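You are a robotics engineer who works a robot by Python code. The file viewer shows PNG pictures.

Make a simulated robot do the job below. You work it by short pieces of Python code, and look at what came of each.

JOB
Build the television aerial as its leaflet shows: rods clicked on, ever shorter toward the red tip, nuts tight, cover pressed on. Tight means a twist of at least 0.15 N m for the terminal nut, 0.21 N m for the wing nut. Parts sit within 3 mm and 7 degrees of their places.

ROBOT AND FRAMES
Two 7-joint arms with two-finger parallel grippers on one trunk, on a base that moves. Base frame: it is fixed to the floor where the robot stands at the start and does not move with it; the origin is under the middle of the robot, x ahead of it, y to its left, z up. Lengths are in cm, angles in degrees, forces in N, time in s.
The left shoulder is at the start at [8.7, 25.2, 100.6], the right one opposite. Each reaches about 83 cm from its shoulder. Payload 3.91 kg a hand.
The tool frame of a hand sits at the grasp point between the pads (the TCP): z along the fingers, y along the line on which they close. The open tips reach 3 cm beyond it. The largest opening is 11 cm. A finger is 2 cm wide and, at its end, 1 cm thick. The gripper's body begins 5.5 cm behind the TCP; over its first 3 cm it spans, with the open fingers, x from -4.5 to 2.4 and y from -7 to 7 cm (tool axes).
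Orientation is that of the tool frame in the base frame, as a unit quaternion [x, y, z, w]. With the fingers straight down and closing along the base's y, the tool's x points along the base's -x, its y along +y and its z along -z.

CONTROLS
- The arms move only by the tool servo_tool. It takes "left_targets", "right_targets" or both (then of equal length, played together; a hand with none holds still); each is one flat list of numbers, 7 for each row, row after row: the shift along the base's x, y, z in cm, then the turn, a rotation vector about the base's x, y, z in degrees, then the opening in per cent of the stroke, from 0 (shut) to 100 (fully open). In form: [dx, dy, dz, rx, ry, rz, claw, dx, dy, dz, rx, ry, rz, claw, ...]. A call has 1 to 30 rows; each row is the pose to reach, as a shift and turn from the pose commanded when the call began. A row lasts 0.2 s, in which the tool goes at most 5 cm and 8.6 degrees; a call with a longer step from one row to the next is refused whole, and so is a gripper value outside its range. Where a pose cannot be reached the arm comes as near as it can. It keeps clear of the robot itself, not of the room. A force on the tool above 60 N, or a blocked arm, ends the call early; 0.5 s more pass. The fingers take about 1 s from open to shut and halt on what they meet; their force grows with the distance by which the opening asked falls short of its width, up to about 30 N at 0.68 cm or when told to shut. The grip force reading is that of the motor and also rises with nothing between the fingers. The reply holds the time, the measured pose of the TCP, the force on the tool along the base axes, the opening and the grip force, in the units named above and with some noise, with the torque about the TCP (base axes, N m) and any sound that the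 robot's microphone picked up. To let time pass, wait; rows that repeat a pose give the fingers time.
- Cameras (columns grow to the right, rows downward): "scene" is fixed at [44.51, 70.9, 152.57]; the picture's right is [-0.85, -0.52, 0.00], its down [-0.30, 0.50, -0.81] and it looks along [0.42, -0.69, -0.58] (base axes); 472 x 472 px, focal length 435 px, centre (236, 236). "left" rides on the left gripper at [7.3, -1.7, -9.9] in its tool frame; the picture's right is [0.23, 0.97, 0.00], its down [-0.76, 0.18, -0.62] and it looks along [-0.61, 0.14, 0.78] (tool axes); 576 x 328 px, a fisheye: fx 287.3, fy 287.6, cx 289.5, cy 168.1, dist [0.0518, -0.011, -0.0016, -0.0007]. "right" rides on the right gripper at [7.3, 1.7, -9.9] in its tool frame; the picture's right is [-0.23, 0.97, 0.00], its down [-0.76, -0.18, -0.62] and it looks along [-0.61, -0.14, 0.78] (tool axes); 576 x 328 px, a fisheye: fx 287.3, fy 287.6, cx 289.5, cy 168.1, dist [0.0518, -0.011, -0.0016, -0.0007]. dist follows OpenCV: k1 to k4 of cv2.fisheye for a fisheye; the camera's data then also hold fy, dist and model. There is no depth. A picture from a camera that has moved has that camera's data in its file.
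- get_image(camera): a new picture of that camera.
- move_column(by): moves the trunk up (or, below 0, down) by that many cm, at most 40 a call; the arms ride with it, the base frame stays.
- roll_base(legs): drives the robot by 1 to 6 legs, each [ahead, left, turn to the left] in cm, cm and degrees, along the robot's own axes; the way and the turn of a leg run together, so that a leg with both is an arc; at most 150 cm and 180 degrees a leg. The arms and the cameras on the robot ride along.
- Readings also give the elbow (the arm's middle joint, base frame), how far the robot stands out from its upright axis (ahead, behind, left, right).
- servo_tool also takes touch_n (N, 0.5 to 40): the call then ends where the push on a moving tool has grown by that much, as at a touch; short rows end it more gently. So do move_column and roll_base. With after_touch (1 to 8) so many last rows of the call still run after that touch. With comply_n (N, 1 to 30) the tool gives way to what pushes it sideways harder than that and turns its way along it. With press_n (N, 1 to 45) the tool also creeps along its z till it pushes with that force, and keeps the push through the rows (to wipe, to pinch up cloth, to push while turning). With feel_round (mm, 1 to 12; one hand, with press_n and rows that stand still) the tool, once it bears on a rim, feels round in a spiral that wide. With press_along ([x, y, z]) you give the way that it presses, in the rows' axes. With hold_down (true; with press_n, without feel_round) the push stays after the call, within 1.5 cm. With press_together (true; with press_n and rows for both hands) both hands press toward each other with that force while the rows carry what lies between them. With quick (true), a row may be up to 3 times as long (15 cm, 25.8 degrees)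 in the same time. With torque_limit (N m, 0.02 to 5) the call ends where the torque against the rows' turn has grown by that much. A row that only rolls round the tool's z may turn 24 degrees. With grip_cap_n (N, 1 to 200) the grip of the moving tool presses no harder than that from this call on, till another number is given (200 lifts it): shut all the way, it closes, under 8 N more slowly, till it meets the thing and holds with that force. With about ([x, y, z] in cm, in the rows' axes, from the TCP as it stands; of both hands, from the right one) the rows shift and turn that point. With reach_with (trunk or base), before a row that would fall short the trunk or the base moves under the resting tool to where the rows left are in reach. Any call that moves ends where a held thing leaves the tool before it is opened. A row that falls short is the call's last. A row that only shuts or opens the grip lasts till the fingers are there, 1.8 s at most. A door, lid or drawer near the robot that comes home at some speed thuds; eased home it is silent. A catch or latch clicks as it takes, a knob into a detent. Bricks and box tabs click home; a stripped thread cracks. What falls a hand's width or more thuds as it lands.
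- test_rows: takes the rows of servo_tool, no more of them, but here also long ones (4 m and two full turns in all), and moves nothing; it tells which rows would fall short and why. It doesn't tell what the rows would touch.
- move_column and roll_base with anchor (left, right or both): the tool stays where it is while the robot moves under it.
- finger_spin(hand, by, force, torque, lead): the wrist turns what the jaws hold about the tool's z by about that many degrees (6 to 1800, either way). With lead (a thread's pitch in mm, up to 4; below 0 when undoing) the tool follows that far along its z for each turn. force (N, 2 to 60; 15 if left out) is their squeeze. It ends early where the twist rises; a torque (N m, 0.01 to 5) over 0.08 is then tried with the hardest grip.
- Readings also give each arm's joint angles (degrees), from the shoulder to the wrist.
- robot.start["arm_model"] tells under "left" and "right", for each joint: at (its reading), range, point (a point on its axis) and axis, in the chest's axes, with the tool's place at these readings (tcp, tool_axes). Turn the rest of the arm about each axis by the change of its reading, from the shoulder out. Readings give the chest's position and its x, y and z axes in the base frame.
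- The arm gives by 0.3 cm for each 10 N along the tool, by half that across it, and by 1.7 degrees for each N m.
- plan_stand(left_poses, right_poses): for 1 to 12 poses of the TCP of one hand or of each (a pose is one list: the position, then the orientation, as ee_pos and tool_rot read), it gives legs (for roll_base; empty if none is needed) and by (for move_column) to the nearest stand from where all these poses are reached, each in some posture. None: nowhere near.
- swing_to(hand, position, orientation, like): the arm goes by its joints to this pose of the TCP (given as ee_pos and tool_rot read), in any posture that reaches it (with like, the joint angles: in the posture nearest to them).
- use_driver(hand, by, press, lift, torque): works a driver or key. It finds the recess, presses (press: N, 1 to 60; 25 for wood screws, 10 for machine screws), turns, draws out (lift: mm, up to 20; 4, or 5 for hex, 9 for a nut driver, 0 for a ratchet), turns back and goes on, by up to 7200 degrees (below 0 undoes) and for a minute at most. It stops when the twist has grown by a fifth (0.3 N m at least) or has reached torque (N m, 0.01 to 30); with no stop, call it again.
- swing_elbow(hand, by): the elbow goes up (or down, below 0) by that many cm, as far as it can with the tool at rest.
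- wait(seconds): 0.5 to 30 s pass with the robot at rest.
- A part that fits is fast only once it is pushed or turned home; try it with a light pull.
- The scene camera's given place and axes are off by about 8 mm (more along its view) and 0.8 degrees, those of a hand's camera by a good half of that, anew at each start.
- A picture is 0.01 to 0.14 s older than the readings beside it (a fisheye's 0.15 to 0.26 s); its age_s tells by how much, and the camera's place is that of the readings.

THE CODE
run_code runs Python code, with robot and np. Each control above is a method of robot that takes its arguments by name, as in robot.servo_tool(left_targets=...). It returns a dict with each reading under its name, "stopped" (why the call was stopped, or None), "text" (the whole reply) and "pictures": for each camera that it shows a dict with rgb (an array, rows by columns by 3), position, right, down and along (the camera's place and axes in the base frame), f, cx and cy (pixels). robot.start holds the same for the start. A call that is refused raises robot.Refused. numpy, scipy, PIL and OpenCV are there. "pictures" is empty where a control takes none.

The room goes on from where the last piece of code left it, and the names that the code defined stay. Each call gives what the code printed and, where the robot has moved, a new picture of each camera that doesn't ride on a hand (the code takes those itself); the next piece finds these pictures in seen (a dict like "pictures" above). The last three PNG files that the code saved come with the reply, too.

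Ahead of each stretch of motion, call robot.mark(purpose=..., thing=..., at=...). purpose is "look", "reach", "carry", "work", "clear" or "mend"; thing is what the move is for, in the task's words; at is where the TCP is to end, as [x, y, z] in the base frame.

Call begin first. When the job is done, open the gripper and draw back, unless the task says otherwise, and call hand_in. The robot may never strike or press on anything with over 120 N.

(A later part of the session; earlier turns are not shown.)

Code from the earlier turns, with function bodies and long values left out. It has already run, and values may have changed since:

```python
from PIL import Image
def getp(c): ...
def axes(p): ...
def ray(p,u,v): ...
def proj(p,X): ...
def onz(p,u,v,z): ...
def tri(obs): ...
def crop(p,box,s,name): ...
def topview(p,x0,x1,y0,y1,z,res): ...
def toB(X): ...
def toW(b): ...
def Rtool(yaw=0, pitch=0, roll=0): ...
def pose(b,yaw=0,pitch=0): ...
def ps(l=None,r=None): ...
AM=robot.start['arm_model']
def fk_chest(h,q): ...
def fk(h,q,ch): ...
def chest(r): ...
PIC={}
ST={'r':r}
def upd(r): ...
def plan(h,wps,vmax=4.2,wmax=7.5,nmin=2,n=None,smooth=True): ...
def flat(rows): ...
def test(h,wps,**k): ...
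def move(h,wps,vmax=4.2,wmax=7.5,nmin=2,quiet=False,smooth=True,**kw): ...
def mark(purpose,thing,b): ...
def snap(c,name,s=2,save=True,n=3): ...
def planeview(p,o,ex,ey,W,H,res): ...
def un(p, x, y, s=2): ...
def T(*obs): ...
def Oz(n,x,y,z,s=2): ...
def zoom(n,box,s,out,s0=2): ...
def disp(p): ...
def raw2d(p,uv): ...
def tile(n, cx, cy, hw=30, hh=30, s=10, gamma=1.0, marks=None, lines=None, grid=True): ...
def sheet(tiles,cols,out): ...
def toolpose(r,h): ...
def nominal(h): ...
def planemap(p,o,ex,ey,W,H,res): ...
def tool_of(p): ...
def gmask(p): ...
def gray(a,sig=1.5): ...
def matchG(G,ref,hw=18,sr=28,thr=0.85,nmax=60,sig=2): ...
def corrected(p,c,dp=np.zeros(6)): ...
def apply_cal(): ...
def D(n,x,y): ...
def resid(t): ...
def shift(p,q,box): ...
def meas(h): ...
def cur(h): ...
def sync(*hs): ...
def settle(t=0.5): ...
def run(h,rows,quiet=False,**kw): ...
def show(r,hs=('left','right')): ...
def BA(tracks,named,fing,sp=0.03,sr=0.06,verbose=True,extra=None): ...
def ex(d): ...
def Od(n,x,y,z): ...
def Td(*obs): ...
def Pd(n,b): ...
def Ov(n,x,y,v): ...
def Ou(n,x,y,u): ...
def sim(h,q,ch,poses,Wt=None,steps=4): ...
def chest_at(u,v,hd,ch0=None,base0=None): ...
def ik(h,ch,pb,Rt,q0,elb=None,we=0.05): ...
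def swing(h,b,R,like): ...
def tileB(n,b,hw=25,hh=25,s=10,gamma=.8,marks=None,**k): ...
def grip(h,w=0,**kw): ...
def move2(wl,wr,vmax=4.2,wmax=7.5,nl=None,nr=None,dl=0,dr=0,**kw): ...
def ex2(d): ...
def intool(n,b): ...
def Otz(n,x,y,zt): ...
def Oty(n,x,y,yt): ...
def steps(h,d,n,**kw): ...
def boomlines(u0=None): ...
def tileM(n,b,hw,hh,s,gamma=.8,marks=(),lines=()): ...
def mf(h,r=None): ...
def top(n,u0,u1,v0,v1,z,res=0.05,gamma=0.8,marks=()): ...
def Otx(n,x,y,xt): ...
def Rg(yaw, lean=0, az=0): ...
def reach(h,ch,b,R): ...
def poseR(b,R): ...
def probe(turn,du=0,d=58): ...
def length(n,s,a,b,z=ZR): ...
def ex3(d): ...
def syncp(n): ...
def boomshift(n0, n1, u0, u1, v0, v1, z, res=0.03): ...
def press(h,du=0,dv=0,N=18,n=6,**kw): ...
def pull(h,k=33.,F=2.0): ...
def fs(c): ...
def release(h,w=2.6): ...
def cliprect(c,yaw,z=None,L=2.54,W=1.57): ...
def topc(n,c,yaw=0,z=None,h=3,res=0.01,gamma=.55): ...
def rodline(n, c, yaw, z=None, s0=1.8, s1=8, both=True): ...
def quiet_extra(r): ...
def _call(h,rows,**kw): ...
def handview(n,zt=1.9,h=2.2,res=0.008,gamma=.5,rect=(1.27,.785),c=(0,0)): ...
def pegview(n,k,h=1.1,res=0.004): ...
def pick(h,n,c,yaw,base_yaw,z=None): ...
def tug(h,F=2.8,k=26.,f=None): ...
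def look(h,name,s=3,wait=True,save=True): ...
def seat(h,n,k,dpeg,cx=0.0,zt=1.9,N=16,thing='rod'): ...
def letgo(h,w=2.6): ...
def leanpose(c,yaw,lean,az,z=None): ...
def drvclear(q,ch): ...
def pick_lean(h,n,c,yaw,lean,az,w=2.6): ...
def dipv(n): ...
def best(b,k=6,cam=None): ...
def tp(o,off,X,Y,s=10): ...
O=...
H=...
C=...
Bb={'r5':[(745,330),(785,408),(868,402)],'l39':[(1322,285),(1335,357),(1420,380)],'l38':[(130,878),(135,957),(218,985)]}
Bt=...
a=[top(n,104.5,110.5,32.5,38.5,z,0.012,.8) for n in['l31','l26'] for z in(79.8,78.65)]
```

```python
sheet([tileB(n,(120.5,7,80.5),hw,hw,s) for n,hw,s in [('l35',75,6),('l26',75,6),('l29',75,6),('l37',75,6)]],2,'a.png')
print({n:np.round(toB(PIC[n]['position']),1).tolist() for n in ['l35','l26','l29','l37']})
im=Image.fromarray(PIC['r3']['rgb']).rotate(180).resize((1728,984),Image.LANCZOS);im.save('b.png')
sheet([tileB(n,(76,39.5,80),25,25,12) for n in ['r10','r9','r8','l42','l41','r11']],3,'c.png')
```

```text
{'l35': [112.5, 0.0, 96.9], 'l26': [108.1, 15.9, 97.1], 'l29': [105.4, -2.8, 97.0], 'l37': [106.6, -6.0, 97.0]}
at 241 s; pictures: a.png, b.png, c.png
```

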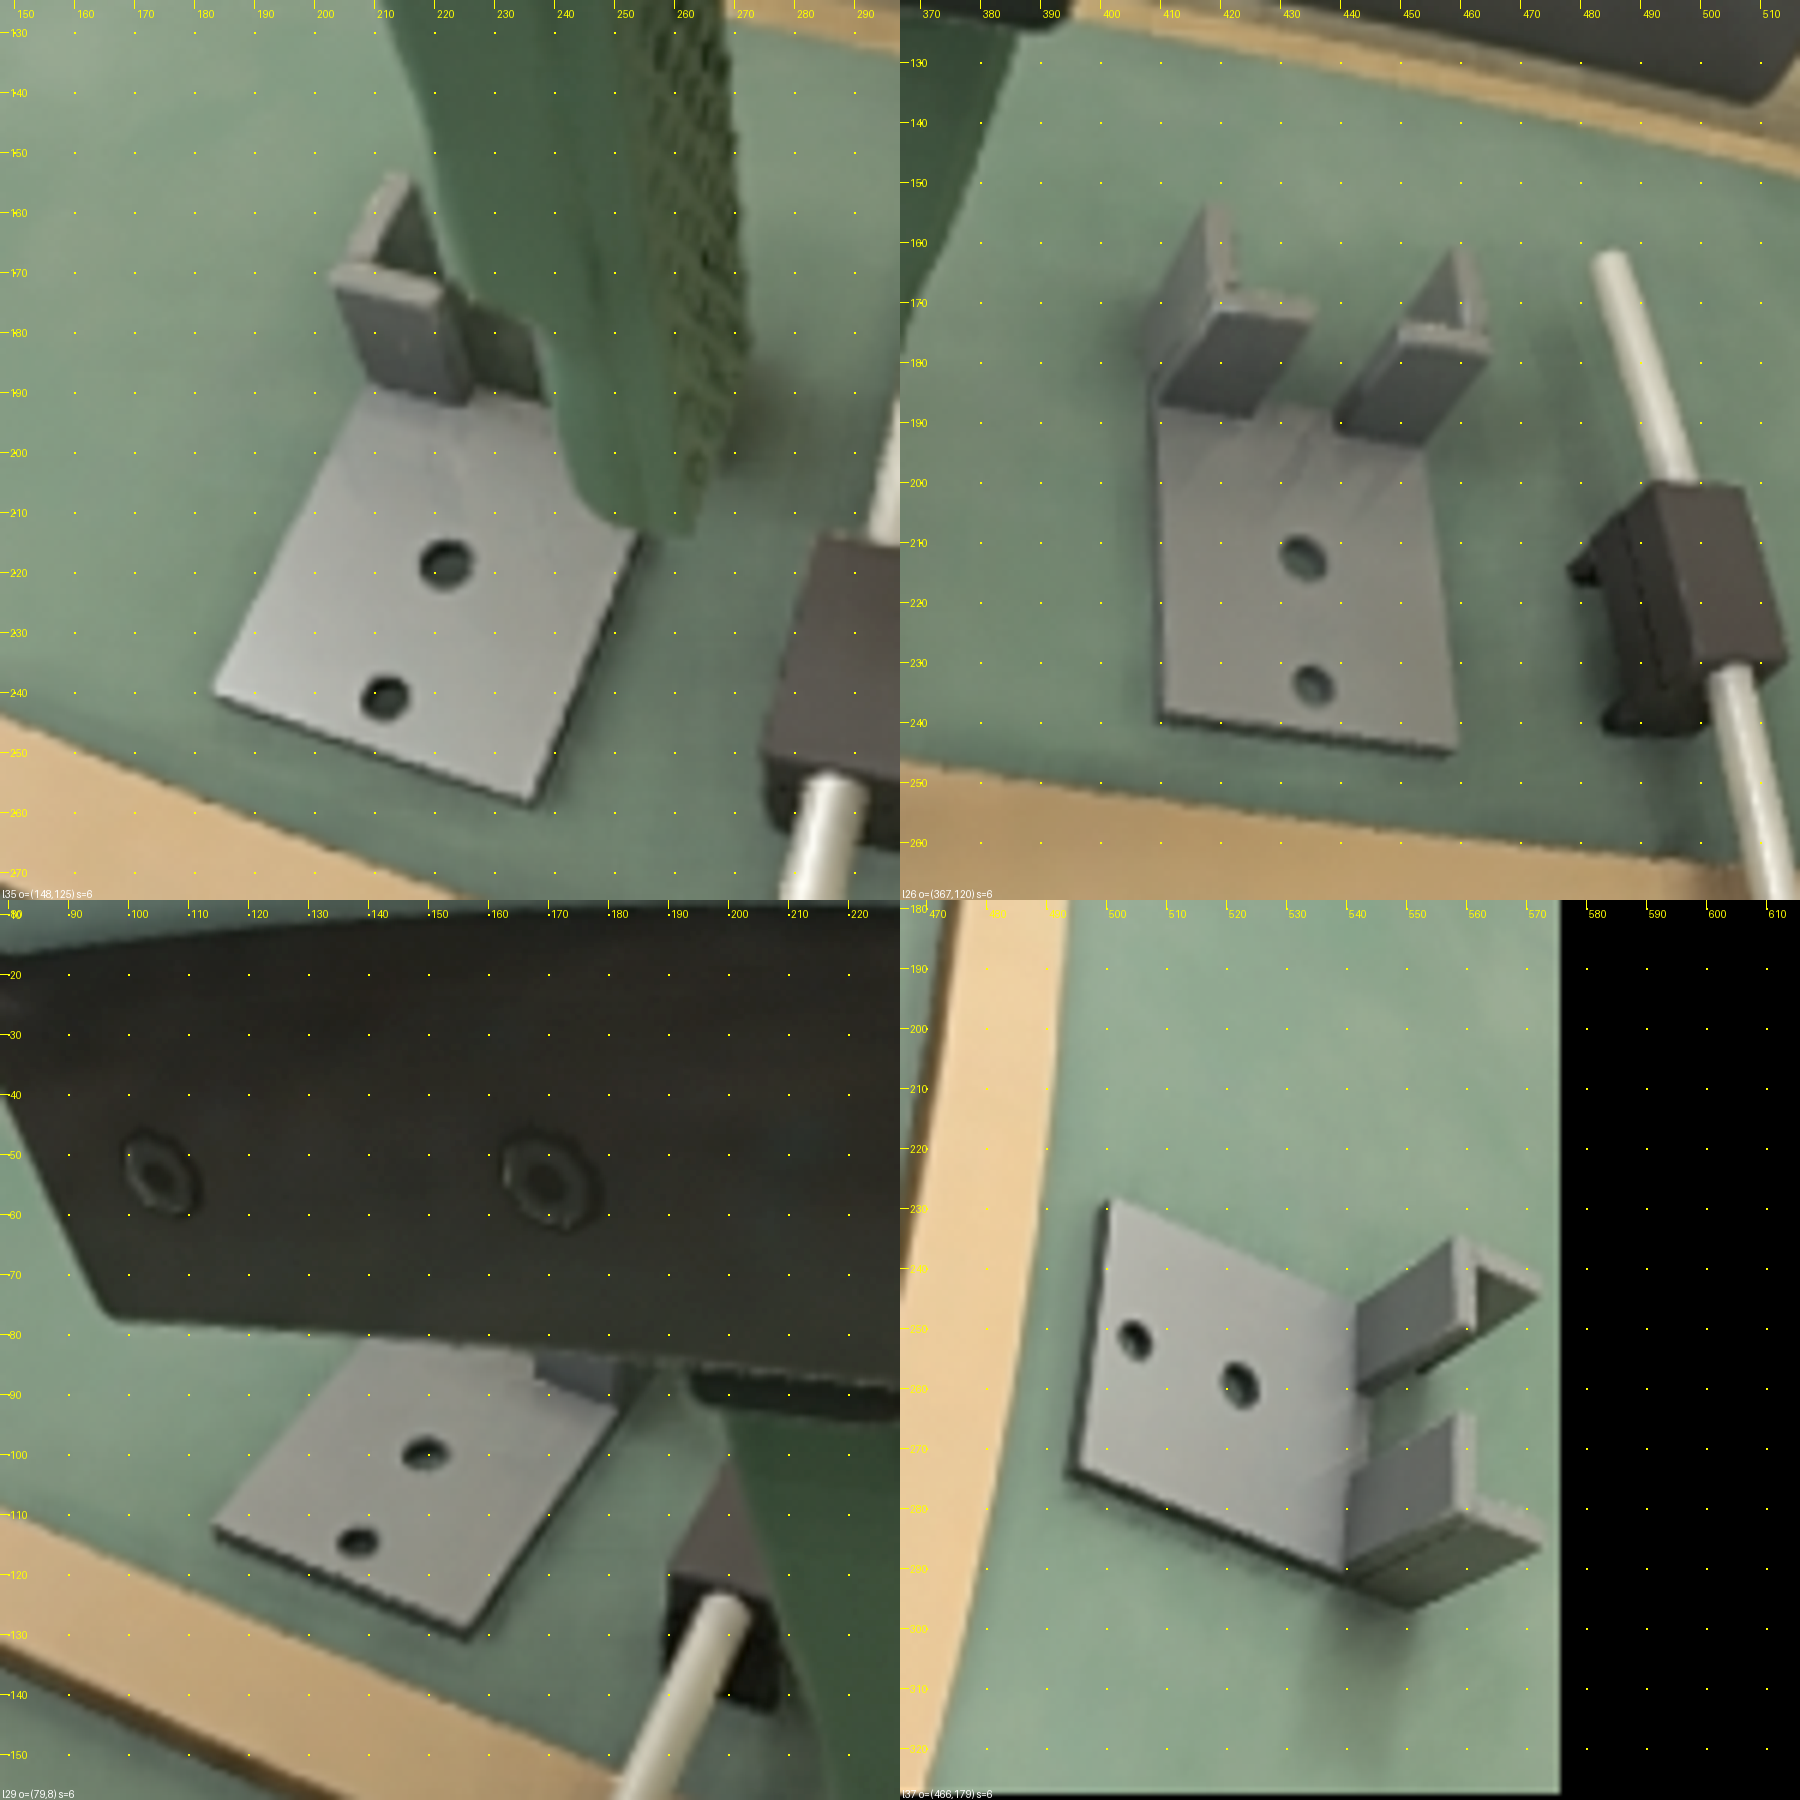

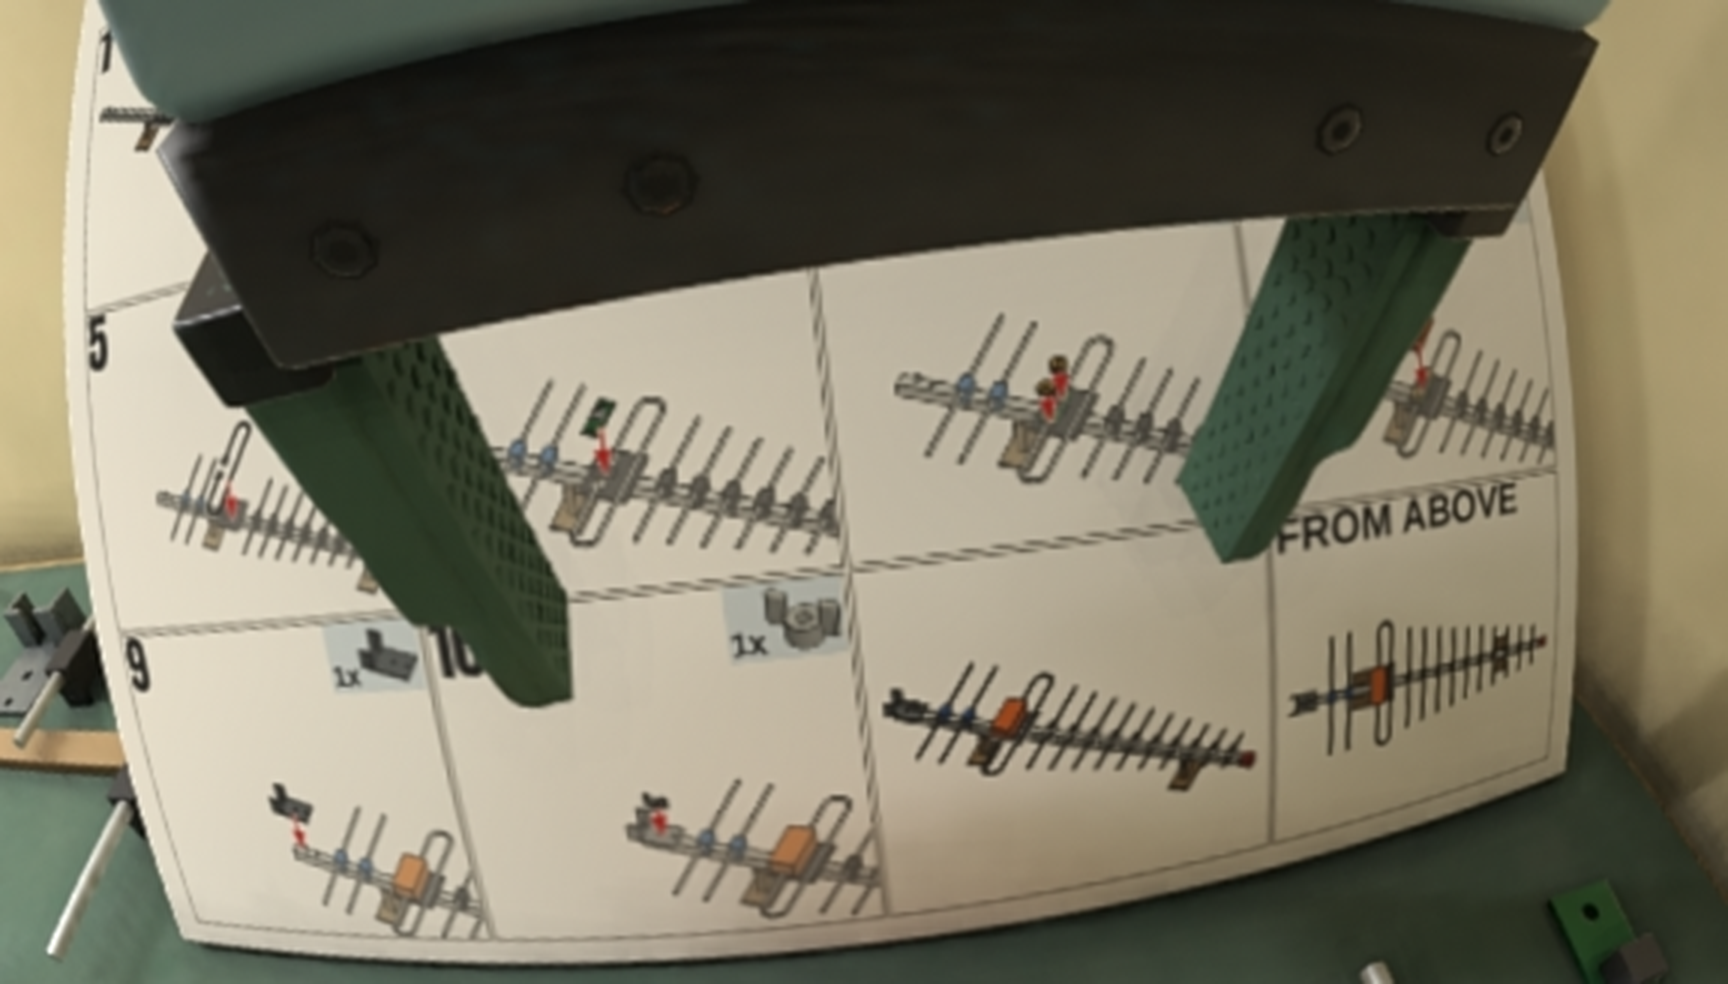

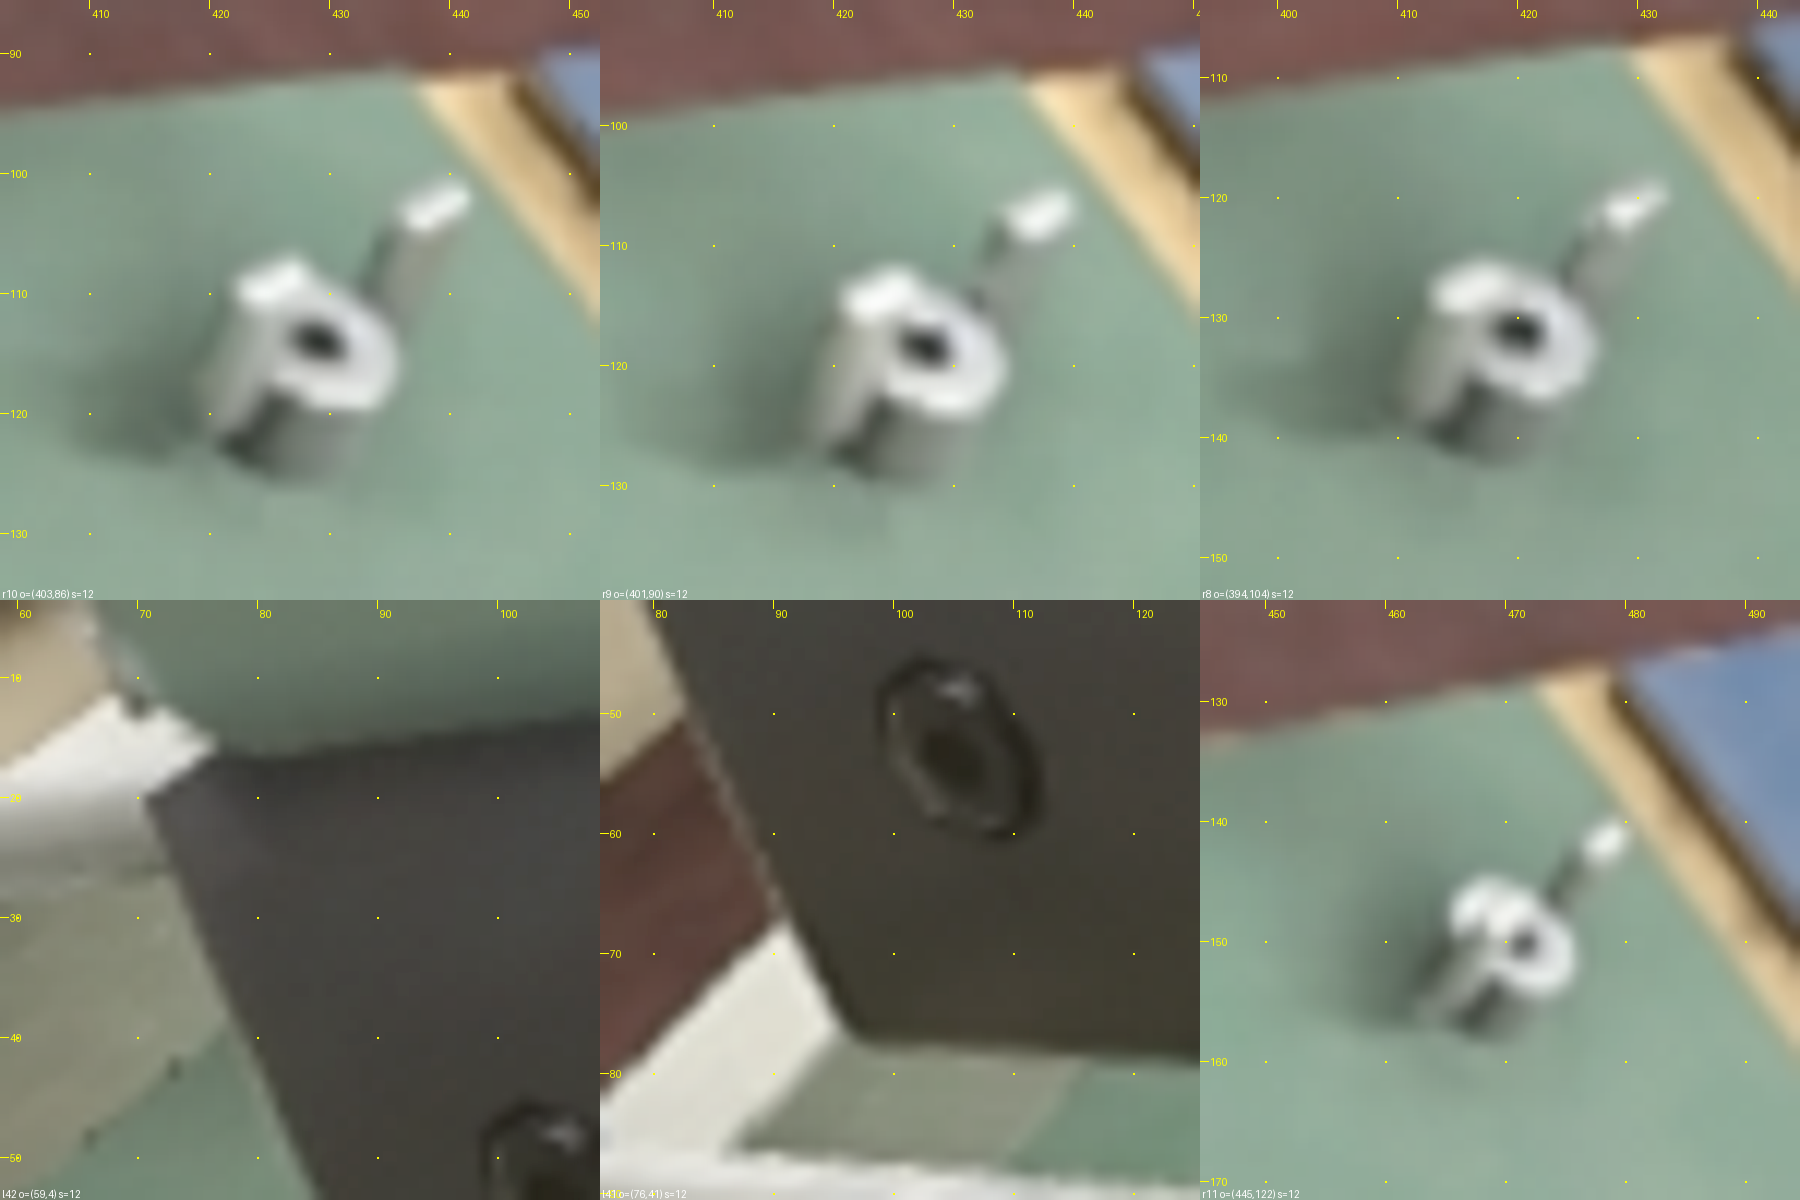

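```python
O={'l35':((148,125),(0,0)),'l26':((367,120),(900,0)),'l37':((466,179),(900,900)),'l29':((79,8),(0,900))}
pts={'big':{'l35':(446,565),'l26':(1303,558),'l37':(1240,1385),'l29':(426,1453)},'small':{'l35':(385,699),'l26':(1314,686),'l37':(1135,1340),'l29':(358,1542)},
'nl':{'l35':(214,690),'l26':(1162,708),'l37':(1112,1198),'l29':(214,1520)},'nr':{'l35':(530,797),'l26':(1458,747),'l37':(1078,1466),'l29':(467,1628)},
'ufl':{'l35':(330,280),'l26':(1215,312),'l37':(1455,1237)},'ufar_l':{'l35':(400,176),'l26':(1218,205),'l37':(1537,1294)},'ufr':{'l26':(1489,350),'l37':(1458,1517)},'ufar_r':{'l26':(1464,248),'l37':(1540,1547)},
'base_l':{'l35':(372,385),'l26':(1160,402),'l37':(1357,1305)},'base_r':{'l26':(1425,446),'l37':(1347,1570)}}
BR={}
for k,d in pts.items():
    BR[k],e=Td(*[(n,*tp(*O[n],*xy,s=6)) for n,xy in d.items()]);print(k,BR[k],np.round(e,2))
r=ST['r'];qL=np.array(r['left_joint angles']);qR=np.array(r['right_joint angles'])
print(AM['right']['range'])
for v0,hd in [(10.3,15),(10.3,25),(10.3,30),(13,25),(14,30)]:
    ch=chest_at(42.4,v0,hd);print('stand',v0,hd)
    for nm,h,b,R in [('board','right',(101.7,-50.8,82),Rg(-95,6,-90)),('plate','right',(85.65,15.85,89),Rg(-90,6,-90)),('nut1','right',(103.4,-16.8,81.8),Rg(-180)),('post','right',(87.8,15.85,89),Rg(-180)),('br','right',(123.3,7,83),Rg(-180)),('br lean','right',(123.3,7,83),Rg(-180,10,0)),('brput','right',(85.7,37,90),Rg(-90)),('postL','left',(83.5,15.85,89),Rg(0)),('wing','left',(76,39.5,82),Rg(0)),('stud','left',(85.7,33.9,89),Rg(0))]:
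        q,e,el=ik(h,ch,b,R,qR if h=='right' else qL,elb=104);print('  ',nm,np.round(q),round(e,2),el)
```

```text
big [119.84   7.05  79.01] [0.08 0.02 0.09 0.08]
small [118.03   7.    79.03] [0.07 0.02 0.09 0.06]
nl [117.45   8.99  78.98] [0.08 0.02 0.09 0.09]
nr [117.5    5.    78.97] [0.07 0.03 0.09 0.05]
ufl [121.83   9.02  81.13] [0.1  0.03 0.08]
ufar_l [123.55   8.88  81.11] [0.15 0.06 0.14]
ufr [122.11   5.06  81.01] [0.02 0.02]
ufar_r [123.76   5.17  81.  ] [0.06 0.06]
base_l [121.82   9.01  79.04] [0.07 0.05 0.05]
base_r [121.97   5.03  79.01] [0. 0.]
[[-66.0, 170.0], [-23.0, 147.0], [-147.0, 147.0], [2.0, 144.0], [-164.0, 164.0], [-115.0, 115.0], [-172.0, 172.0]]
stand 10.3 15
   board [ 166.   82. -141.   64.  -87.   83.  -91.] 0.0 [ 71.68 -42.3  103.9 ]
   plate [129.  20. -83. 109. -82. 102.  15.] 0.0 [ 90.53 -12.4  104.  ]
   nut1 [ 137.   66. -107.   98.  -86.   84.   46.] 0.0 [ 79.96 -36.63 103.98]
   post [129.  24. -83. 109. -84.  97. 101.] 0.0 [ 90.45 -14.64 104.  ]
   br [125.   4. -84.  11. -96.  87.  22.] 3.85 [ 89.29  -2.92 101.68]
   br lean [ 125.    3.  -84.   11. -100.   80.   23.] 1.18 [ 89.16  -2.47 101.53]
   brput [129. -15. -80.  64. -90.  99.   4.] 0.0 [ 84.69   6.55 104.01]
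   postL [129.   6. -82. 103. -85.  97. -98.] 0.0 [ 76.46  45.63 104.  ]
   wing [ 133.   52. -100.  132.  -89.   84. -115.] 0.0 [ 60.17  65.83 103.99]
   stud [ 129.   34.  -84.  110.  -84.   97. -118.] 0.0 [ 68.67  59.33 104.  ]
stand 10.3 25
   board [ 98. 102. -73.  67. -87.  83. -94.] 0.0 [ 72.06 -40.76 103.95]
   plate [129.  34. -83. 120. -80. 102.  22.] 0.0 [ 94.15 -11.58 104.  ]
   nut1 [ 168.   83. -138.  107.  -87.   84.   46.] 0.0 [ 79.99 -36.68 103.9 ]
   post [130.  38. -83. 120. -82.  97. 107.] 0.0 [ 93.88 -14.15 104.  ]
   br [126.  15. -98.  11. -83.  90.  20.] 0.18 [ 93.25  -0.97 101.72]
   br lean [ 132.   30. -107.   46.  -83.   77.   40.] 0.0 [ 94.22  -9.83 103.98]
   brput [129.   1. -81.  79. -88.  99.  14.] 0.0 [ 90.02   6.84 104.01]
   postL [ 129.   -6.  -82.   92.  -86.   97. -106.] 0.0 [ 72.22  44.3  104.  ]
   wing [ 131.   37.  -98.  122.  -88.   84. -120.] 0.0 [ 57.98  64.38 103.99]
   stud [ 129.   19.  -84.   98.  -85.   97. -125.] 0.0 [ 65.88  57.22 104.  ]
stand 10.3 30
   board [108. 108. -83.  67. -87.  82. -96.] 0.0 [ 72.43 -39.49 103.98]
   plate [130.  41. -83. 125. -79. 102.  25.] 0.0 [ 95.69 -11.09 104.  ]
   nut1 [ 75.  96. -45. 110. -87.  84.  45.] 0.0 [ 79.65 -36.28 103.88]
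   post [130.  45. -83. 125. -81.  97. 110.] 0.0 [ 95.3  -13.83 104.  ]
   br [ 132.   33. -110.   38.  -73.   85.   32.] 0.0 [ 95.87  -7.01 103.97]
   br lean [ 132.   42. -105.   56.  -87.   78.   44.] 0.0 [ 95.62 -11.79 103.98]
   brput [129.   8. -82.  86. -87.  99.  18.] 0.0 [ 92.33   7.27 104.  ]
   postL [ 129.  -12.  -82.   87.  -86.   97. -110.] 0.0 [ 70.1   43.37 104.  ]
   wing [ 131.   30.  -97.  117.  -88.   84. -123.] 0.0 [ 56.69  63.39 103.99]
   stud [ 129.   12.  -84.   93.  -86.   97. -128.] 0.0 [ 64.4   55.88 104.  ]
stand 13 25
   board [  92.  100.  -69.   59.  -85.   82. -100.] 0.0 [ 73.07 -37.69 103.93]
   plate [130.  38. -83. 124. -79. 102.  21.] 0.0 [ 93.85 -11.67 104.  ]
   nut1 [ 170.   87. -138.  105.  -89.   87.   42.] 0.0 [ 78.55 -35.03 102.43]
   post [130.  43. -83. 123. -81.  97. 106.] 0.0 [ 93.35 -14.25 104.  ]
   br [ 133.   21. -128.   24.  -55.   83.   22.] 0.0 [ 93.97  -2.45 103.85]
   br lean [ 132.   35. -106.   49.  -84.   77.   39.] 0.0 [ 94.09  -9.63 103.98]
   brput [129.   5. -81.  86. -87.  99.  16.] 0.0 [ 91.27   7.05 104.  ]
   postL [ 129.  -10.  -82.   89.  -86.   97. -105.] 0.0 [ 72.73  44.5  104.  ]
   wing [ 131.   33.  -97.  122.  -88.   84. -116.] 0.0 [ 59.95  65.69 103.99]
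   stud [ 129.   15.  -83.   98.  -85.   97. -122.] 0.0 [ 67.14  58.24 104.  ]
stand 14 30
   board [ 104.  105.  -82.   55.  -84.   81. -105.] 0.0 [ 74.16 -35.2  103.97]
   plate [130.  47. -82. 130. -78. 102.  24.] 0.0 [ 95.05 -11.31 104.  ]
   nut1 [ 93.  99. -63. 107. -87.  84.  39.] 0.0 [ 77.72 -33.64 103.93]
   post [131.  52. -83. 130. -80.  97. 108.] 0.0 [ 94.31 -14.06 104.  ]
   br [ 132.   39. -108.   43.  -76.   85.   32.] 0.0 [ 95.75  -6.79 103.97]
   br lean [ 133.   47. -105.   60.  -88.   77.   43.] 0.0 [ 95.1  -11.1  103.98]
   brput [129.  14. -82.  95. -85.  99.  21.] 0.0 [ 93.78   7.63 104.  ]
   postL [ 129.  -18.  -82.   82.  -87.   97. -109.] 0.0 [ 70.68  43.64 104.01]
   wing [ 130.   25.  -96.  117.  -88.   84. -118.] 0.0 [ 59.16  65.19 103.99]
   stud [ 129.    7.  -83.   92.  -86.   97. -125.] 0.0 [ 65.95  57.28 104.  ]
at 241 s; pictures: none, as the robot has not moved
```

```python
ch=chest(ST['r'])
for yaw in (0,30,60):
    wp=[((85.8,12.65,93),Rg(0.4)),((98,25,95),Rg(yaw/2)),((107.41,35.6,88),Rg(yaw)),((107.41,35.6,81.8),Rg(yaw)),((104,36,92),Rg(yaw)),((92,40,97),Rg(0))]
    for (q,el,e,w),p in zip(sim('left',qL,ch,wp),wp): print(yaw,p[0],np.round(q),el,e,'drv',drvclear(q,ch))
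q=sim('left',qL,ch,wp)[-1][0]
for hd in range(-34,27,10):
    c2=chest_at(42.4,10.3,hd);q,el,e,w=sim('left',q,c2,[((92,40,97),Rg(0))])[0];print(hd,np.round(q),el,e)
c2=chest_at(42.4,10.3,26)
wp=[((87.8,25,95),Rg(0)),((87.83,15.85,90),Rg(0)),((87.83,15.85,89),Rg(30)),((87.83,15.85,89),Rg(-30)),((83.5,15.85,89),Rg(0))]
for (q_,el,e,w),p in zip(sim('left',q,c2,wp),wp): print(p[0],np.round(q_),el,e)
wp=[((98,-25,96),Rg(-115)),((101.7,-47,91),Rg(-95,6,-90)),((101.7,-50.8,82),Rg(-95,6,-90)),((101,-46,93),Rg(-95,6,-90)),((85.65,15.85,93),Rg(-90,6,-90)),((85.65,15.85,89),Rg(-90,6,-90)),((95,0,95),Rg(-45)),((103.4,-16.8,82),Rg(0)),((95,0,95),Rg(0)),((83.5,15.85,89),Rg(0)),((95,0,95),Rg(-45)),((103,-31,82.5),Rg(-87)),((95,0,95),Rg(-45)),((85.65,15.85,89.5),Rg(0)),((100,10,96),Rg(0)),((122.6,7,82.5),Rg(0,10,0)),((100,20,96),Rg(45,10,45)),((85.7,36.7,89.5),Rg(90,10,90))]
for (q_,el,e,w),p in zip(sim('right',qR,c2,wp),wp): print(p[0],np.round(q_),el,e,w)
```

```text
0 (85.8, 12.65, 93) [137.  68. -79. 139. -70. 101. -71.] [ 92.58  41.97 105.19] 0.0 drv 12.5
0 (98, 25, 95) [ 137.   88.  -78.  121.  -77.  110. -110.] [ 85.56  50.95 102.83] 0.0 drv 14.3
0 (107.41, 35.6, 88) [ 130.   95.  -85.  101.  -88.  100. -139.] [ 82.66  53.25 101.65] 0.0 drv 8.9
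0 (107.41, 35.6, 81.8) [ 125.   96.  -91.  102.  -90.   89. -139.] [ 82.28  53.51 101.31] 0.0 drv 8.2
0 (104, 36, 92) [ 133.   98.  -80.  107.  -86.  107. -136.] [ 81.    54.33 101.63] 0.0 drv 11.1
0 (92, 40, 97) [ 125.  116.  -61.  125.  -72.  114. -133.] [ 71.03  58.36 102.75] 0.0 drv 19.2
30 (85.8, 12.65, 93) [137.  68. -79. 139. -70. 101. -71.] [ 92.58  41.97 105.19] 0.0 drv 12.5
30 (98, 25, 95) [137.  88. -78. 121. -77. 110. -95.] [ 85.56  50.95 102.84] 0.0 drv 14.3
30 (107.41, 35.6, 88) [ 131.   95.  -86.  101.  -89.  100. -109.] [ 82.67  53.25 101.63] 0.0 drv 8.9
30 (107.41, 35.6, 81.8) [ 126.   96.  -92.  102.  -90.   89. -109.] [ 82.28  53.51 101.28] 0.0 drv 8.2
30 (104, 36, 92) [ 134.   98.  -81.  107.  -86.  107. -106.] [ 81.02  54.32 101.59] 0.0 drv 11.1
30 (92, 40, 97) [ 126.  116.  -61.  125.  -72.  114. -133.] [ 71.09  58.35 102.64] 0.0 drv 19.2
60 (85.8, 12.65, 93) [137.  68. -79. 139. -70. 101. -71.] [ 92.58  41.97 105.19] 0.0 drv 12.5
60 (98, 25, 95) [138.  88. -79. 121. -77. 110. -80.] [ 85.56  50.95 102.85] 0.0 drv 14.3
60 (107.41, 35.6, 88) [131.  95. -86. 101. -89. 100. -79.] [ 82.67  53.24 101.61] 0.0 drv 8.9
60 (107.41, 35.6, 81.8) [126.  96. -92. 102. -90.  89. -79.] [ 82.28  53.51 101.26] 0.0 drv 8.2
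60 (104, 36, 92) [134.  98. -81. 107. -86. 107. -76.] [ 81.03  54.32 101.56] 0.0 drv 11.1
60 (92, 40, 97) [ 127.  116.  -62.  125.  -72.  114. -133.] [ 71.19  58.34 102.45] 0.0 drv 19.1
-34 [ 127.  115.  -62.  125.  -72.  114. -133.] [ 71.24  58.41 102.49] 0.0
-24 [ 124.   97.  -61.  122.  -74.  114. -127.] [ 72.84  60.35 102.9 ] 0.0
-14 [ 124.   78.  -61.  117.  -77.  115. -125.] [ 73.77  61.   102.61] 0.0
-4 [ 125.   61.  -63.  109.  -81.  115. -126.] [ 73.41  60.69 102.62] 0.0
6 [ 126.   44.  -66.   99.  -85.  114. -130.] [ 71.92  59.6  103.15] 0.0
16 [ 128.   29.  -69.   88.  -88.  113. -136.] [ 69.68  57.68 104.08] 0.0
26 [ 130.   13.  -71.   74.  -91.  110. -144.] [ 67.07  54.71 105.29] 0.0
(87.8, 25, 95) [ 128.    1.  -72.   85.  -88.  108. -121.] [ 70.39  48.54 104.23] 0.0
(87.83, 15.85, 90) [ 125.  -12.  -77.   79.  -92.  103. -115.] [ 72.38  41.68 102.17] 0.0
(87.83, 15.85, 89) [124. -11. -77.  80. -93. 103. -85.] [ 72.38  41.75 101.44] 0.0
(87.83, 15.85, 89) [ 125.  -11.  -78.   80.  -93.  102. -145.] [ 72.36  41.83 101.8 ] 0.0
(83.5, 15.85, 89) [ 123.   -8.  -77.   91.  -91.  103. -107.] [ 72.01  43.65 101.08] 0.0
(98, -25, 96) [136.  97. -76. 109. -83. 115. -27.] [ 74.31 -39.79 101.84] 0.0 [-39.8 -28.6]
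(101.7, -47, 91) [ 131.  101.  -79.   74. -102.  106.  -90.] [ 72.31 -40.57 101.57] 0.0 [-40.8 -40. ]
(101.7, -50.8, 82) [128. 102. -93.  67. -96.  89. -95.] [ 71.92 -40.7  101.05] 0.0 [-40.8 -40.7]
(101, -46, 93) [ 132.  102.  -76.   77. -103.  110.  -88.] [ 72.07 -40.65 101.66] 0.0 [-40.9 -40.7]
(85.65, 15.85, 93) [135.  34. -82. 119. -74. 104.  22.] [ 94.13 -11.42 106.89] 0.0 [-41.2 -11.4]
(85.65, 15.85, 89) [131.  35. -85. 121. -79. 101.  22.] [ 94.4  -11.6  104.79] 0.0 [-11.6 -11.5]
(95, 0, 95) [132.  66. -75. 120. -76. 107. -53.] [ 88.28 -28.49 104.2 ] 0.0 [-28.5 -12.9]
(103.4, -16.8, 82) [ 117.   87.  -83.  107.  -90.   90. -134.] [ 79.87 -36.78 101.14] 0.0 [-36.8 -29.4]
(95, 0, 95) [131.  66. -74. 120. -76. 108. -97.] [ 88.34 -28.43 104.  ] 0.0 [-36.6 -28.4]
(83.5, 15.85, 89) [128.  37. -80. 127. -81.  98. -63.] [ 94.42 -12.65 103.35] 0.0 [-27.7 -12.6]
(95, 0, 95) [134.  66. -76. 120. -76. 107. -53.] [ 88.18 -28.58 104.52] 0.0 [-28.6 -14. ]
(103, -31, 82.5) [122.  99. -87.  96. -90.  90. -70.] [ 73.51 -40.12 101.65] 0.0 [-40.1 -29.7]
(95, 0, 95) [133.  66. -76. 120. -76. 107. -53.] [ 88.2  -28.56 104.46] 0.0 [-40.1 -28.6]
(85.65, 15.85, 89.5) [128.  38. -80. 124. -81.  99. -68.] [ 94.34 -13.32 103.33] 0.0 [-27.9 -13.3]
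(100, 10, 96) [133.  47. -77. 101. -81. 107. -98.] [ 93.06 -18.49 105.36] 0.0 [-18.5 -14.2]
(122.6, 7, 82.5) [ 122.   35.  -84.   52. -101.   85. -138.] [ 94.56 -11.44 100.31] 0.0 [-18.5 -11.4]
(100, 20, 96) [ 133.   35.  -77.   97.  -89.   99. -137.] [ 94.26 -11.7  105.85] 0.0 [-14.8 -11.7]
(85.7, 36.7, 89.5) [ 127.    8.  -81.   90.  -91.   90. -162.] [ 92.12   3.67 102.97] 0.0 [-10.9   3.7]
at 241 s; pictures: none, as the robot has not moved
```

```python
mark('clear','dipole',(85.8,12.65,93))
p=letgo('left',1.0)
r=move('left',[(p+[0,0,3.2],None,None)],vmax=2.0,quiet=True)
mark('reach','terminal nut',(107.41,35.6,81.8))
r=move('left',[(p+[2,2,6],None,1.5),((99,26,95),Rg(0),3.6),((106.6,34.8,90),Rg(0),3.6),((107.41,35.6,84.5),Rg(0),3.6)])
look('left','l47');print(drvclear(np.array(ST['r']['left_joint angles']),chest(ST['r'])))
z=toB(tool_of(PIC['l47'])[0])[2]
handview('l47',zt=z-79.8,h=2.5,res=0.006,rect=(1.1,1.1),gamma=.8).save('a.png')
```

```text
t 245.7 stopped None base [43.56, 2.78, -44.3] out [54.2, 31.9, 65.2, 60.7]
left B [107.43  35.64  84.39] z [0.004, 0.0, -1.0] y [-0.0, 1.0, 0.0] F [0.77 0.24 0.3 ] M [-0.    0.01 -0.01] w 3.56 g 0.1 q [121.9, 95.9, -83.3, 102.3, -89.1, 93.3, -138.8] elb [ 82.23  53.45 101.76]
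l47 tool [107.36  35.66  84.42] pic-read [-0.09  0.08  0.04]
8.3
at 246 s; pictures: scene, l47.png, a.png
```

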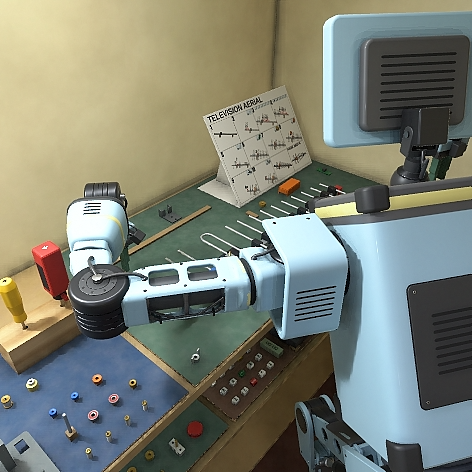

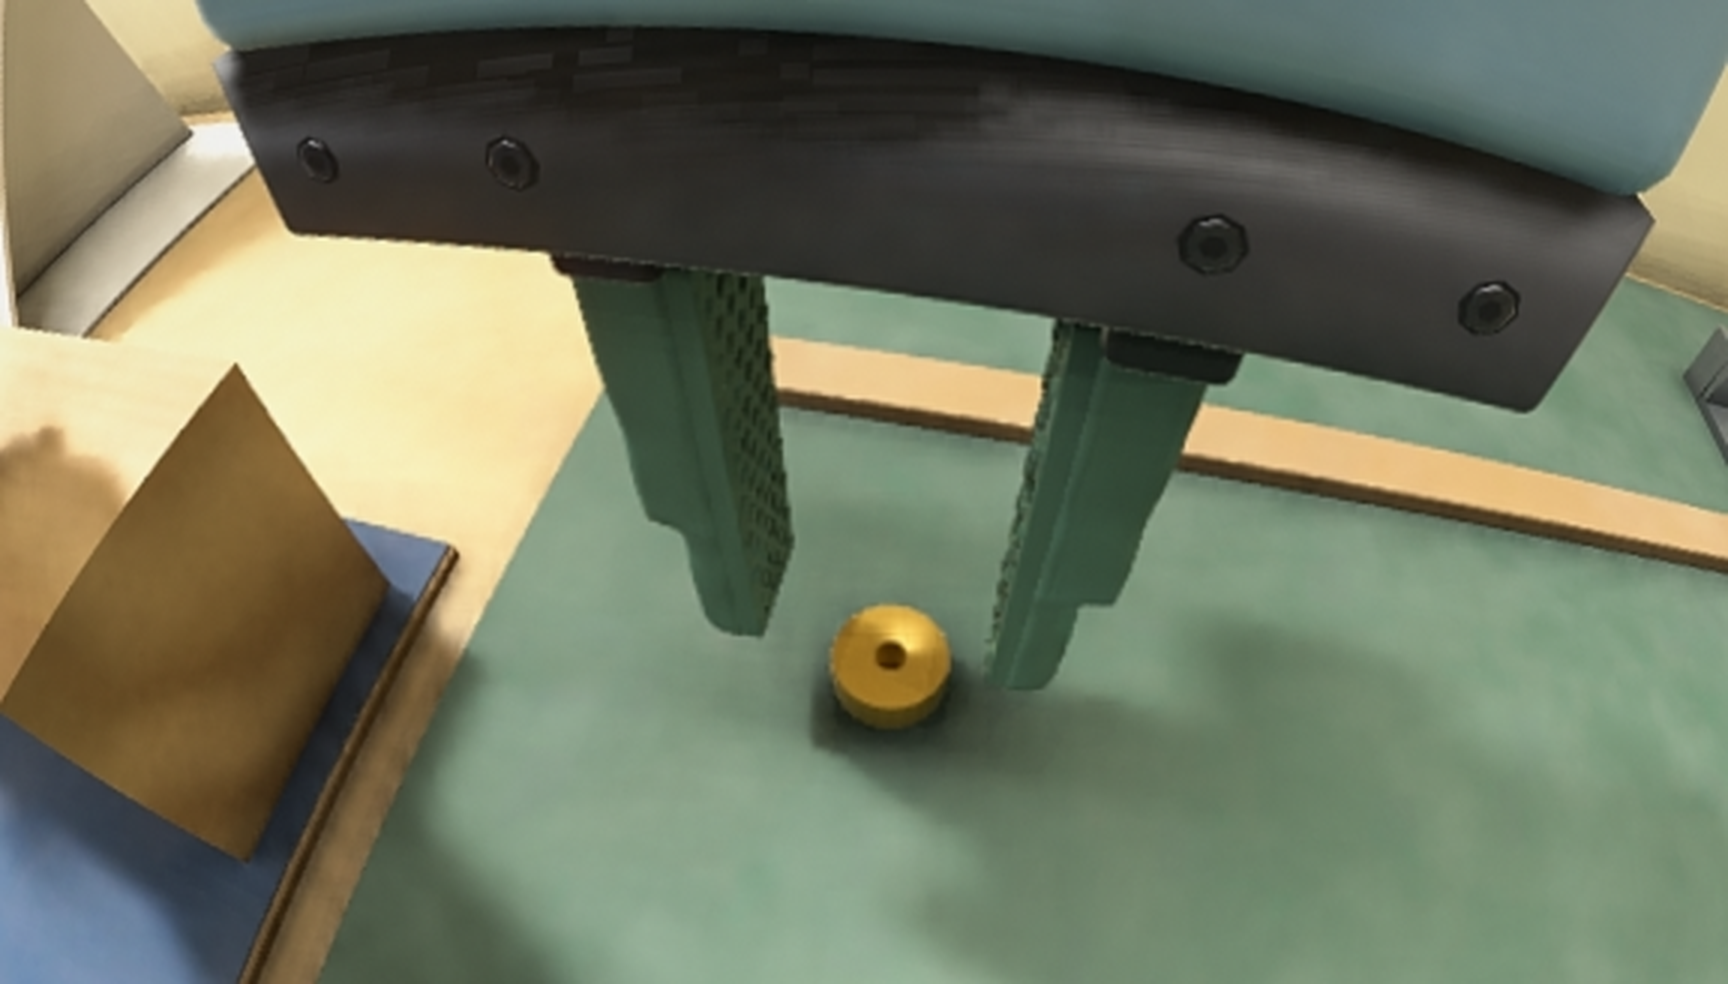

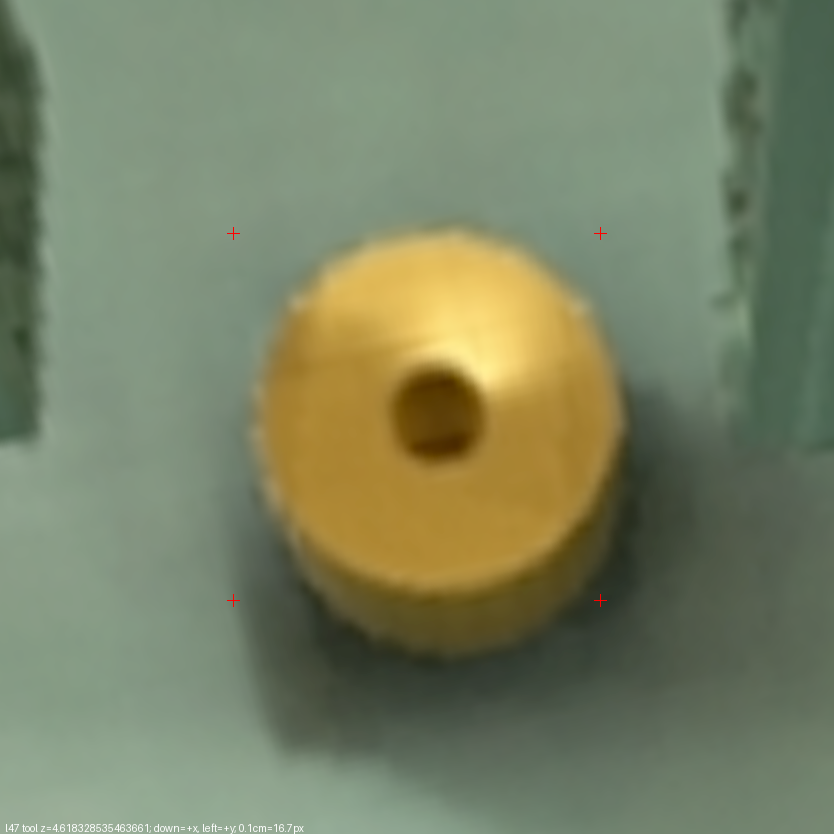

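```python
p=cur('left')[0]
r=move('left',[(p+[0.05,-0.13,81.68-84.41],None,3.0)],vmax=1.2,touch_n=4)
r=grip('left');show(r,('left',))
look('left','l48')
handview('l48',zt=1.95,h=2.5,res=0.006,rect=(1.1,1.1),gamma=.8).save('a.png')
```

```text
t 248.0 stopped None base [43.56, 2.78, -44.3] out [54.2, 31.9, 65.1, 60.7]
left B [107.37  35.36  81.67] z [0.004, 0.0, -1.0] y [-0.002, 1.0, 0.0] F [ 0.3  -0.56 -0.2 ] M [-0.02 -0.   -0.02] w 3.02 g 0.1 q [119.1, 95.7, -85.3, 102.4, -89.9, 88.5, -138.5] elb [ 82.46  52.97 101.12]
t 248.6 stopped None base [43.56, 2.78, -44.3] out [54.2, 31.9, 65.1, 60.7]
left B [107.37  35.35  81.68] z [0.004, 0.0, -1.0] y [-0.002, 1.0, 0.0] F [-0.09  0.49 -0.3 ] M [-0.01 -0.03  0.02] w 2.08 g 30.6 q [119.1, 95.7, -85.3, 102.4, -89.9, 88.5, -138.5] elb [ 82.2   53.25 101.45]
l48 tool [107.35  35.36  81.68] pic-read [-0.04 -0.01  0.  ]
at 249 s; pictures: scene, l48.png, a.png
```

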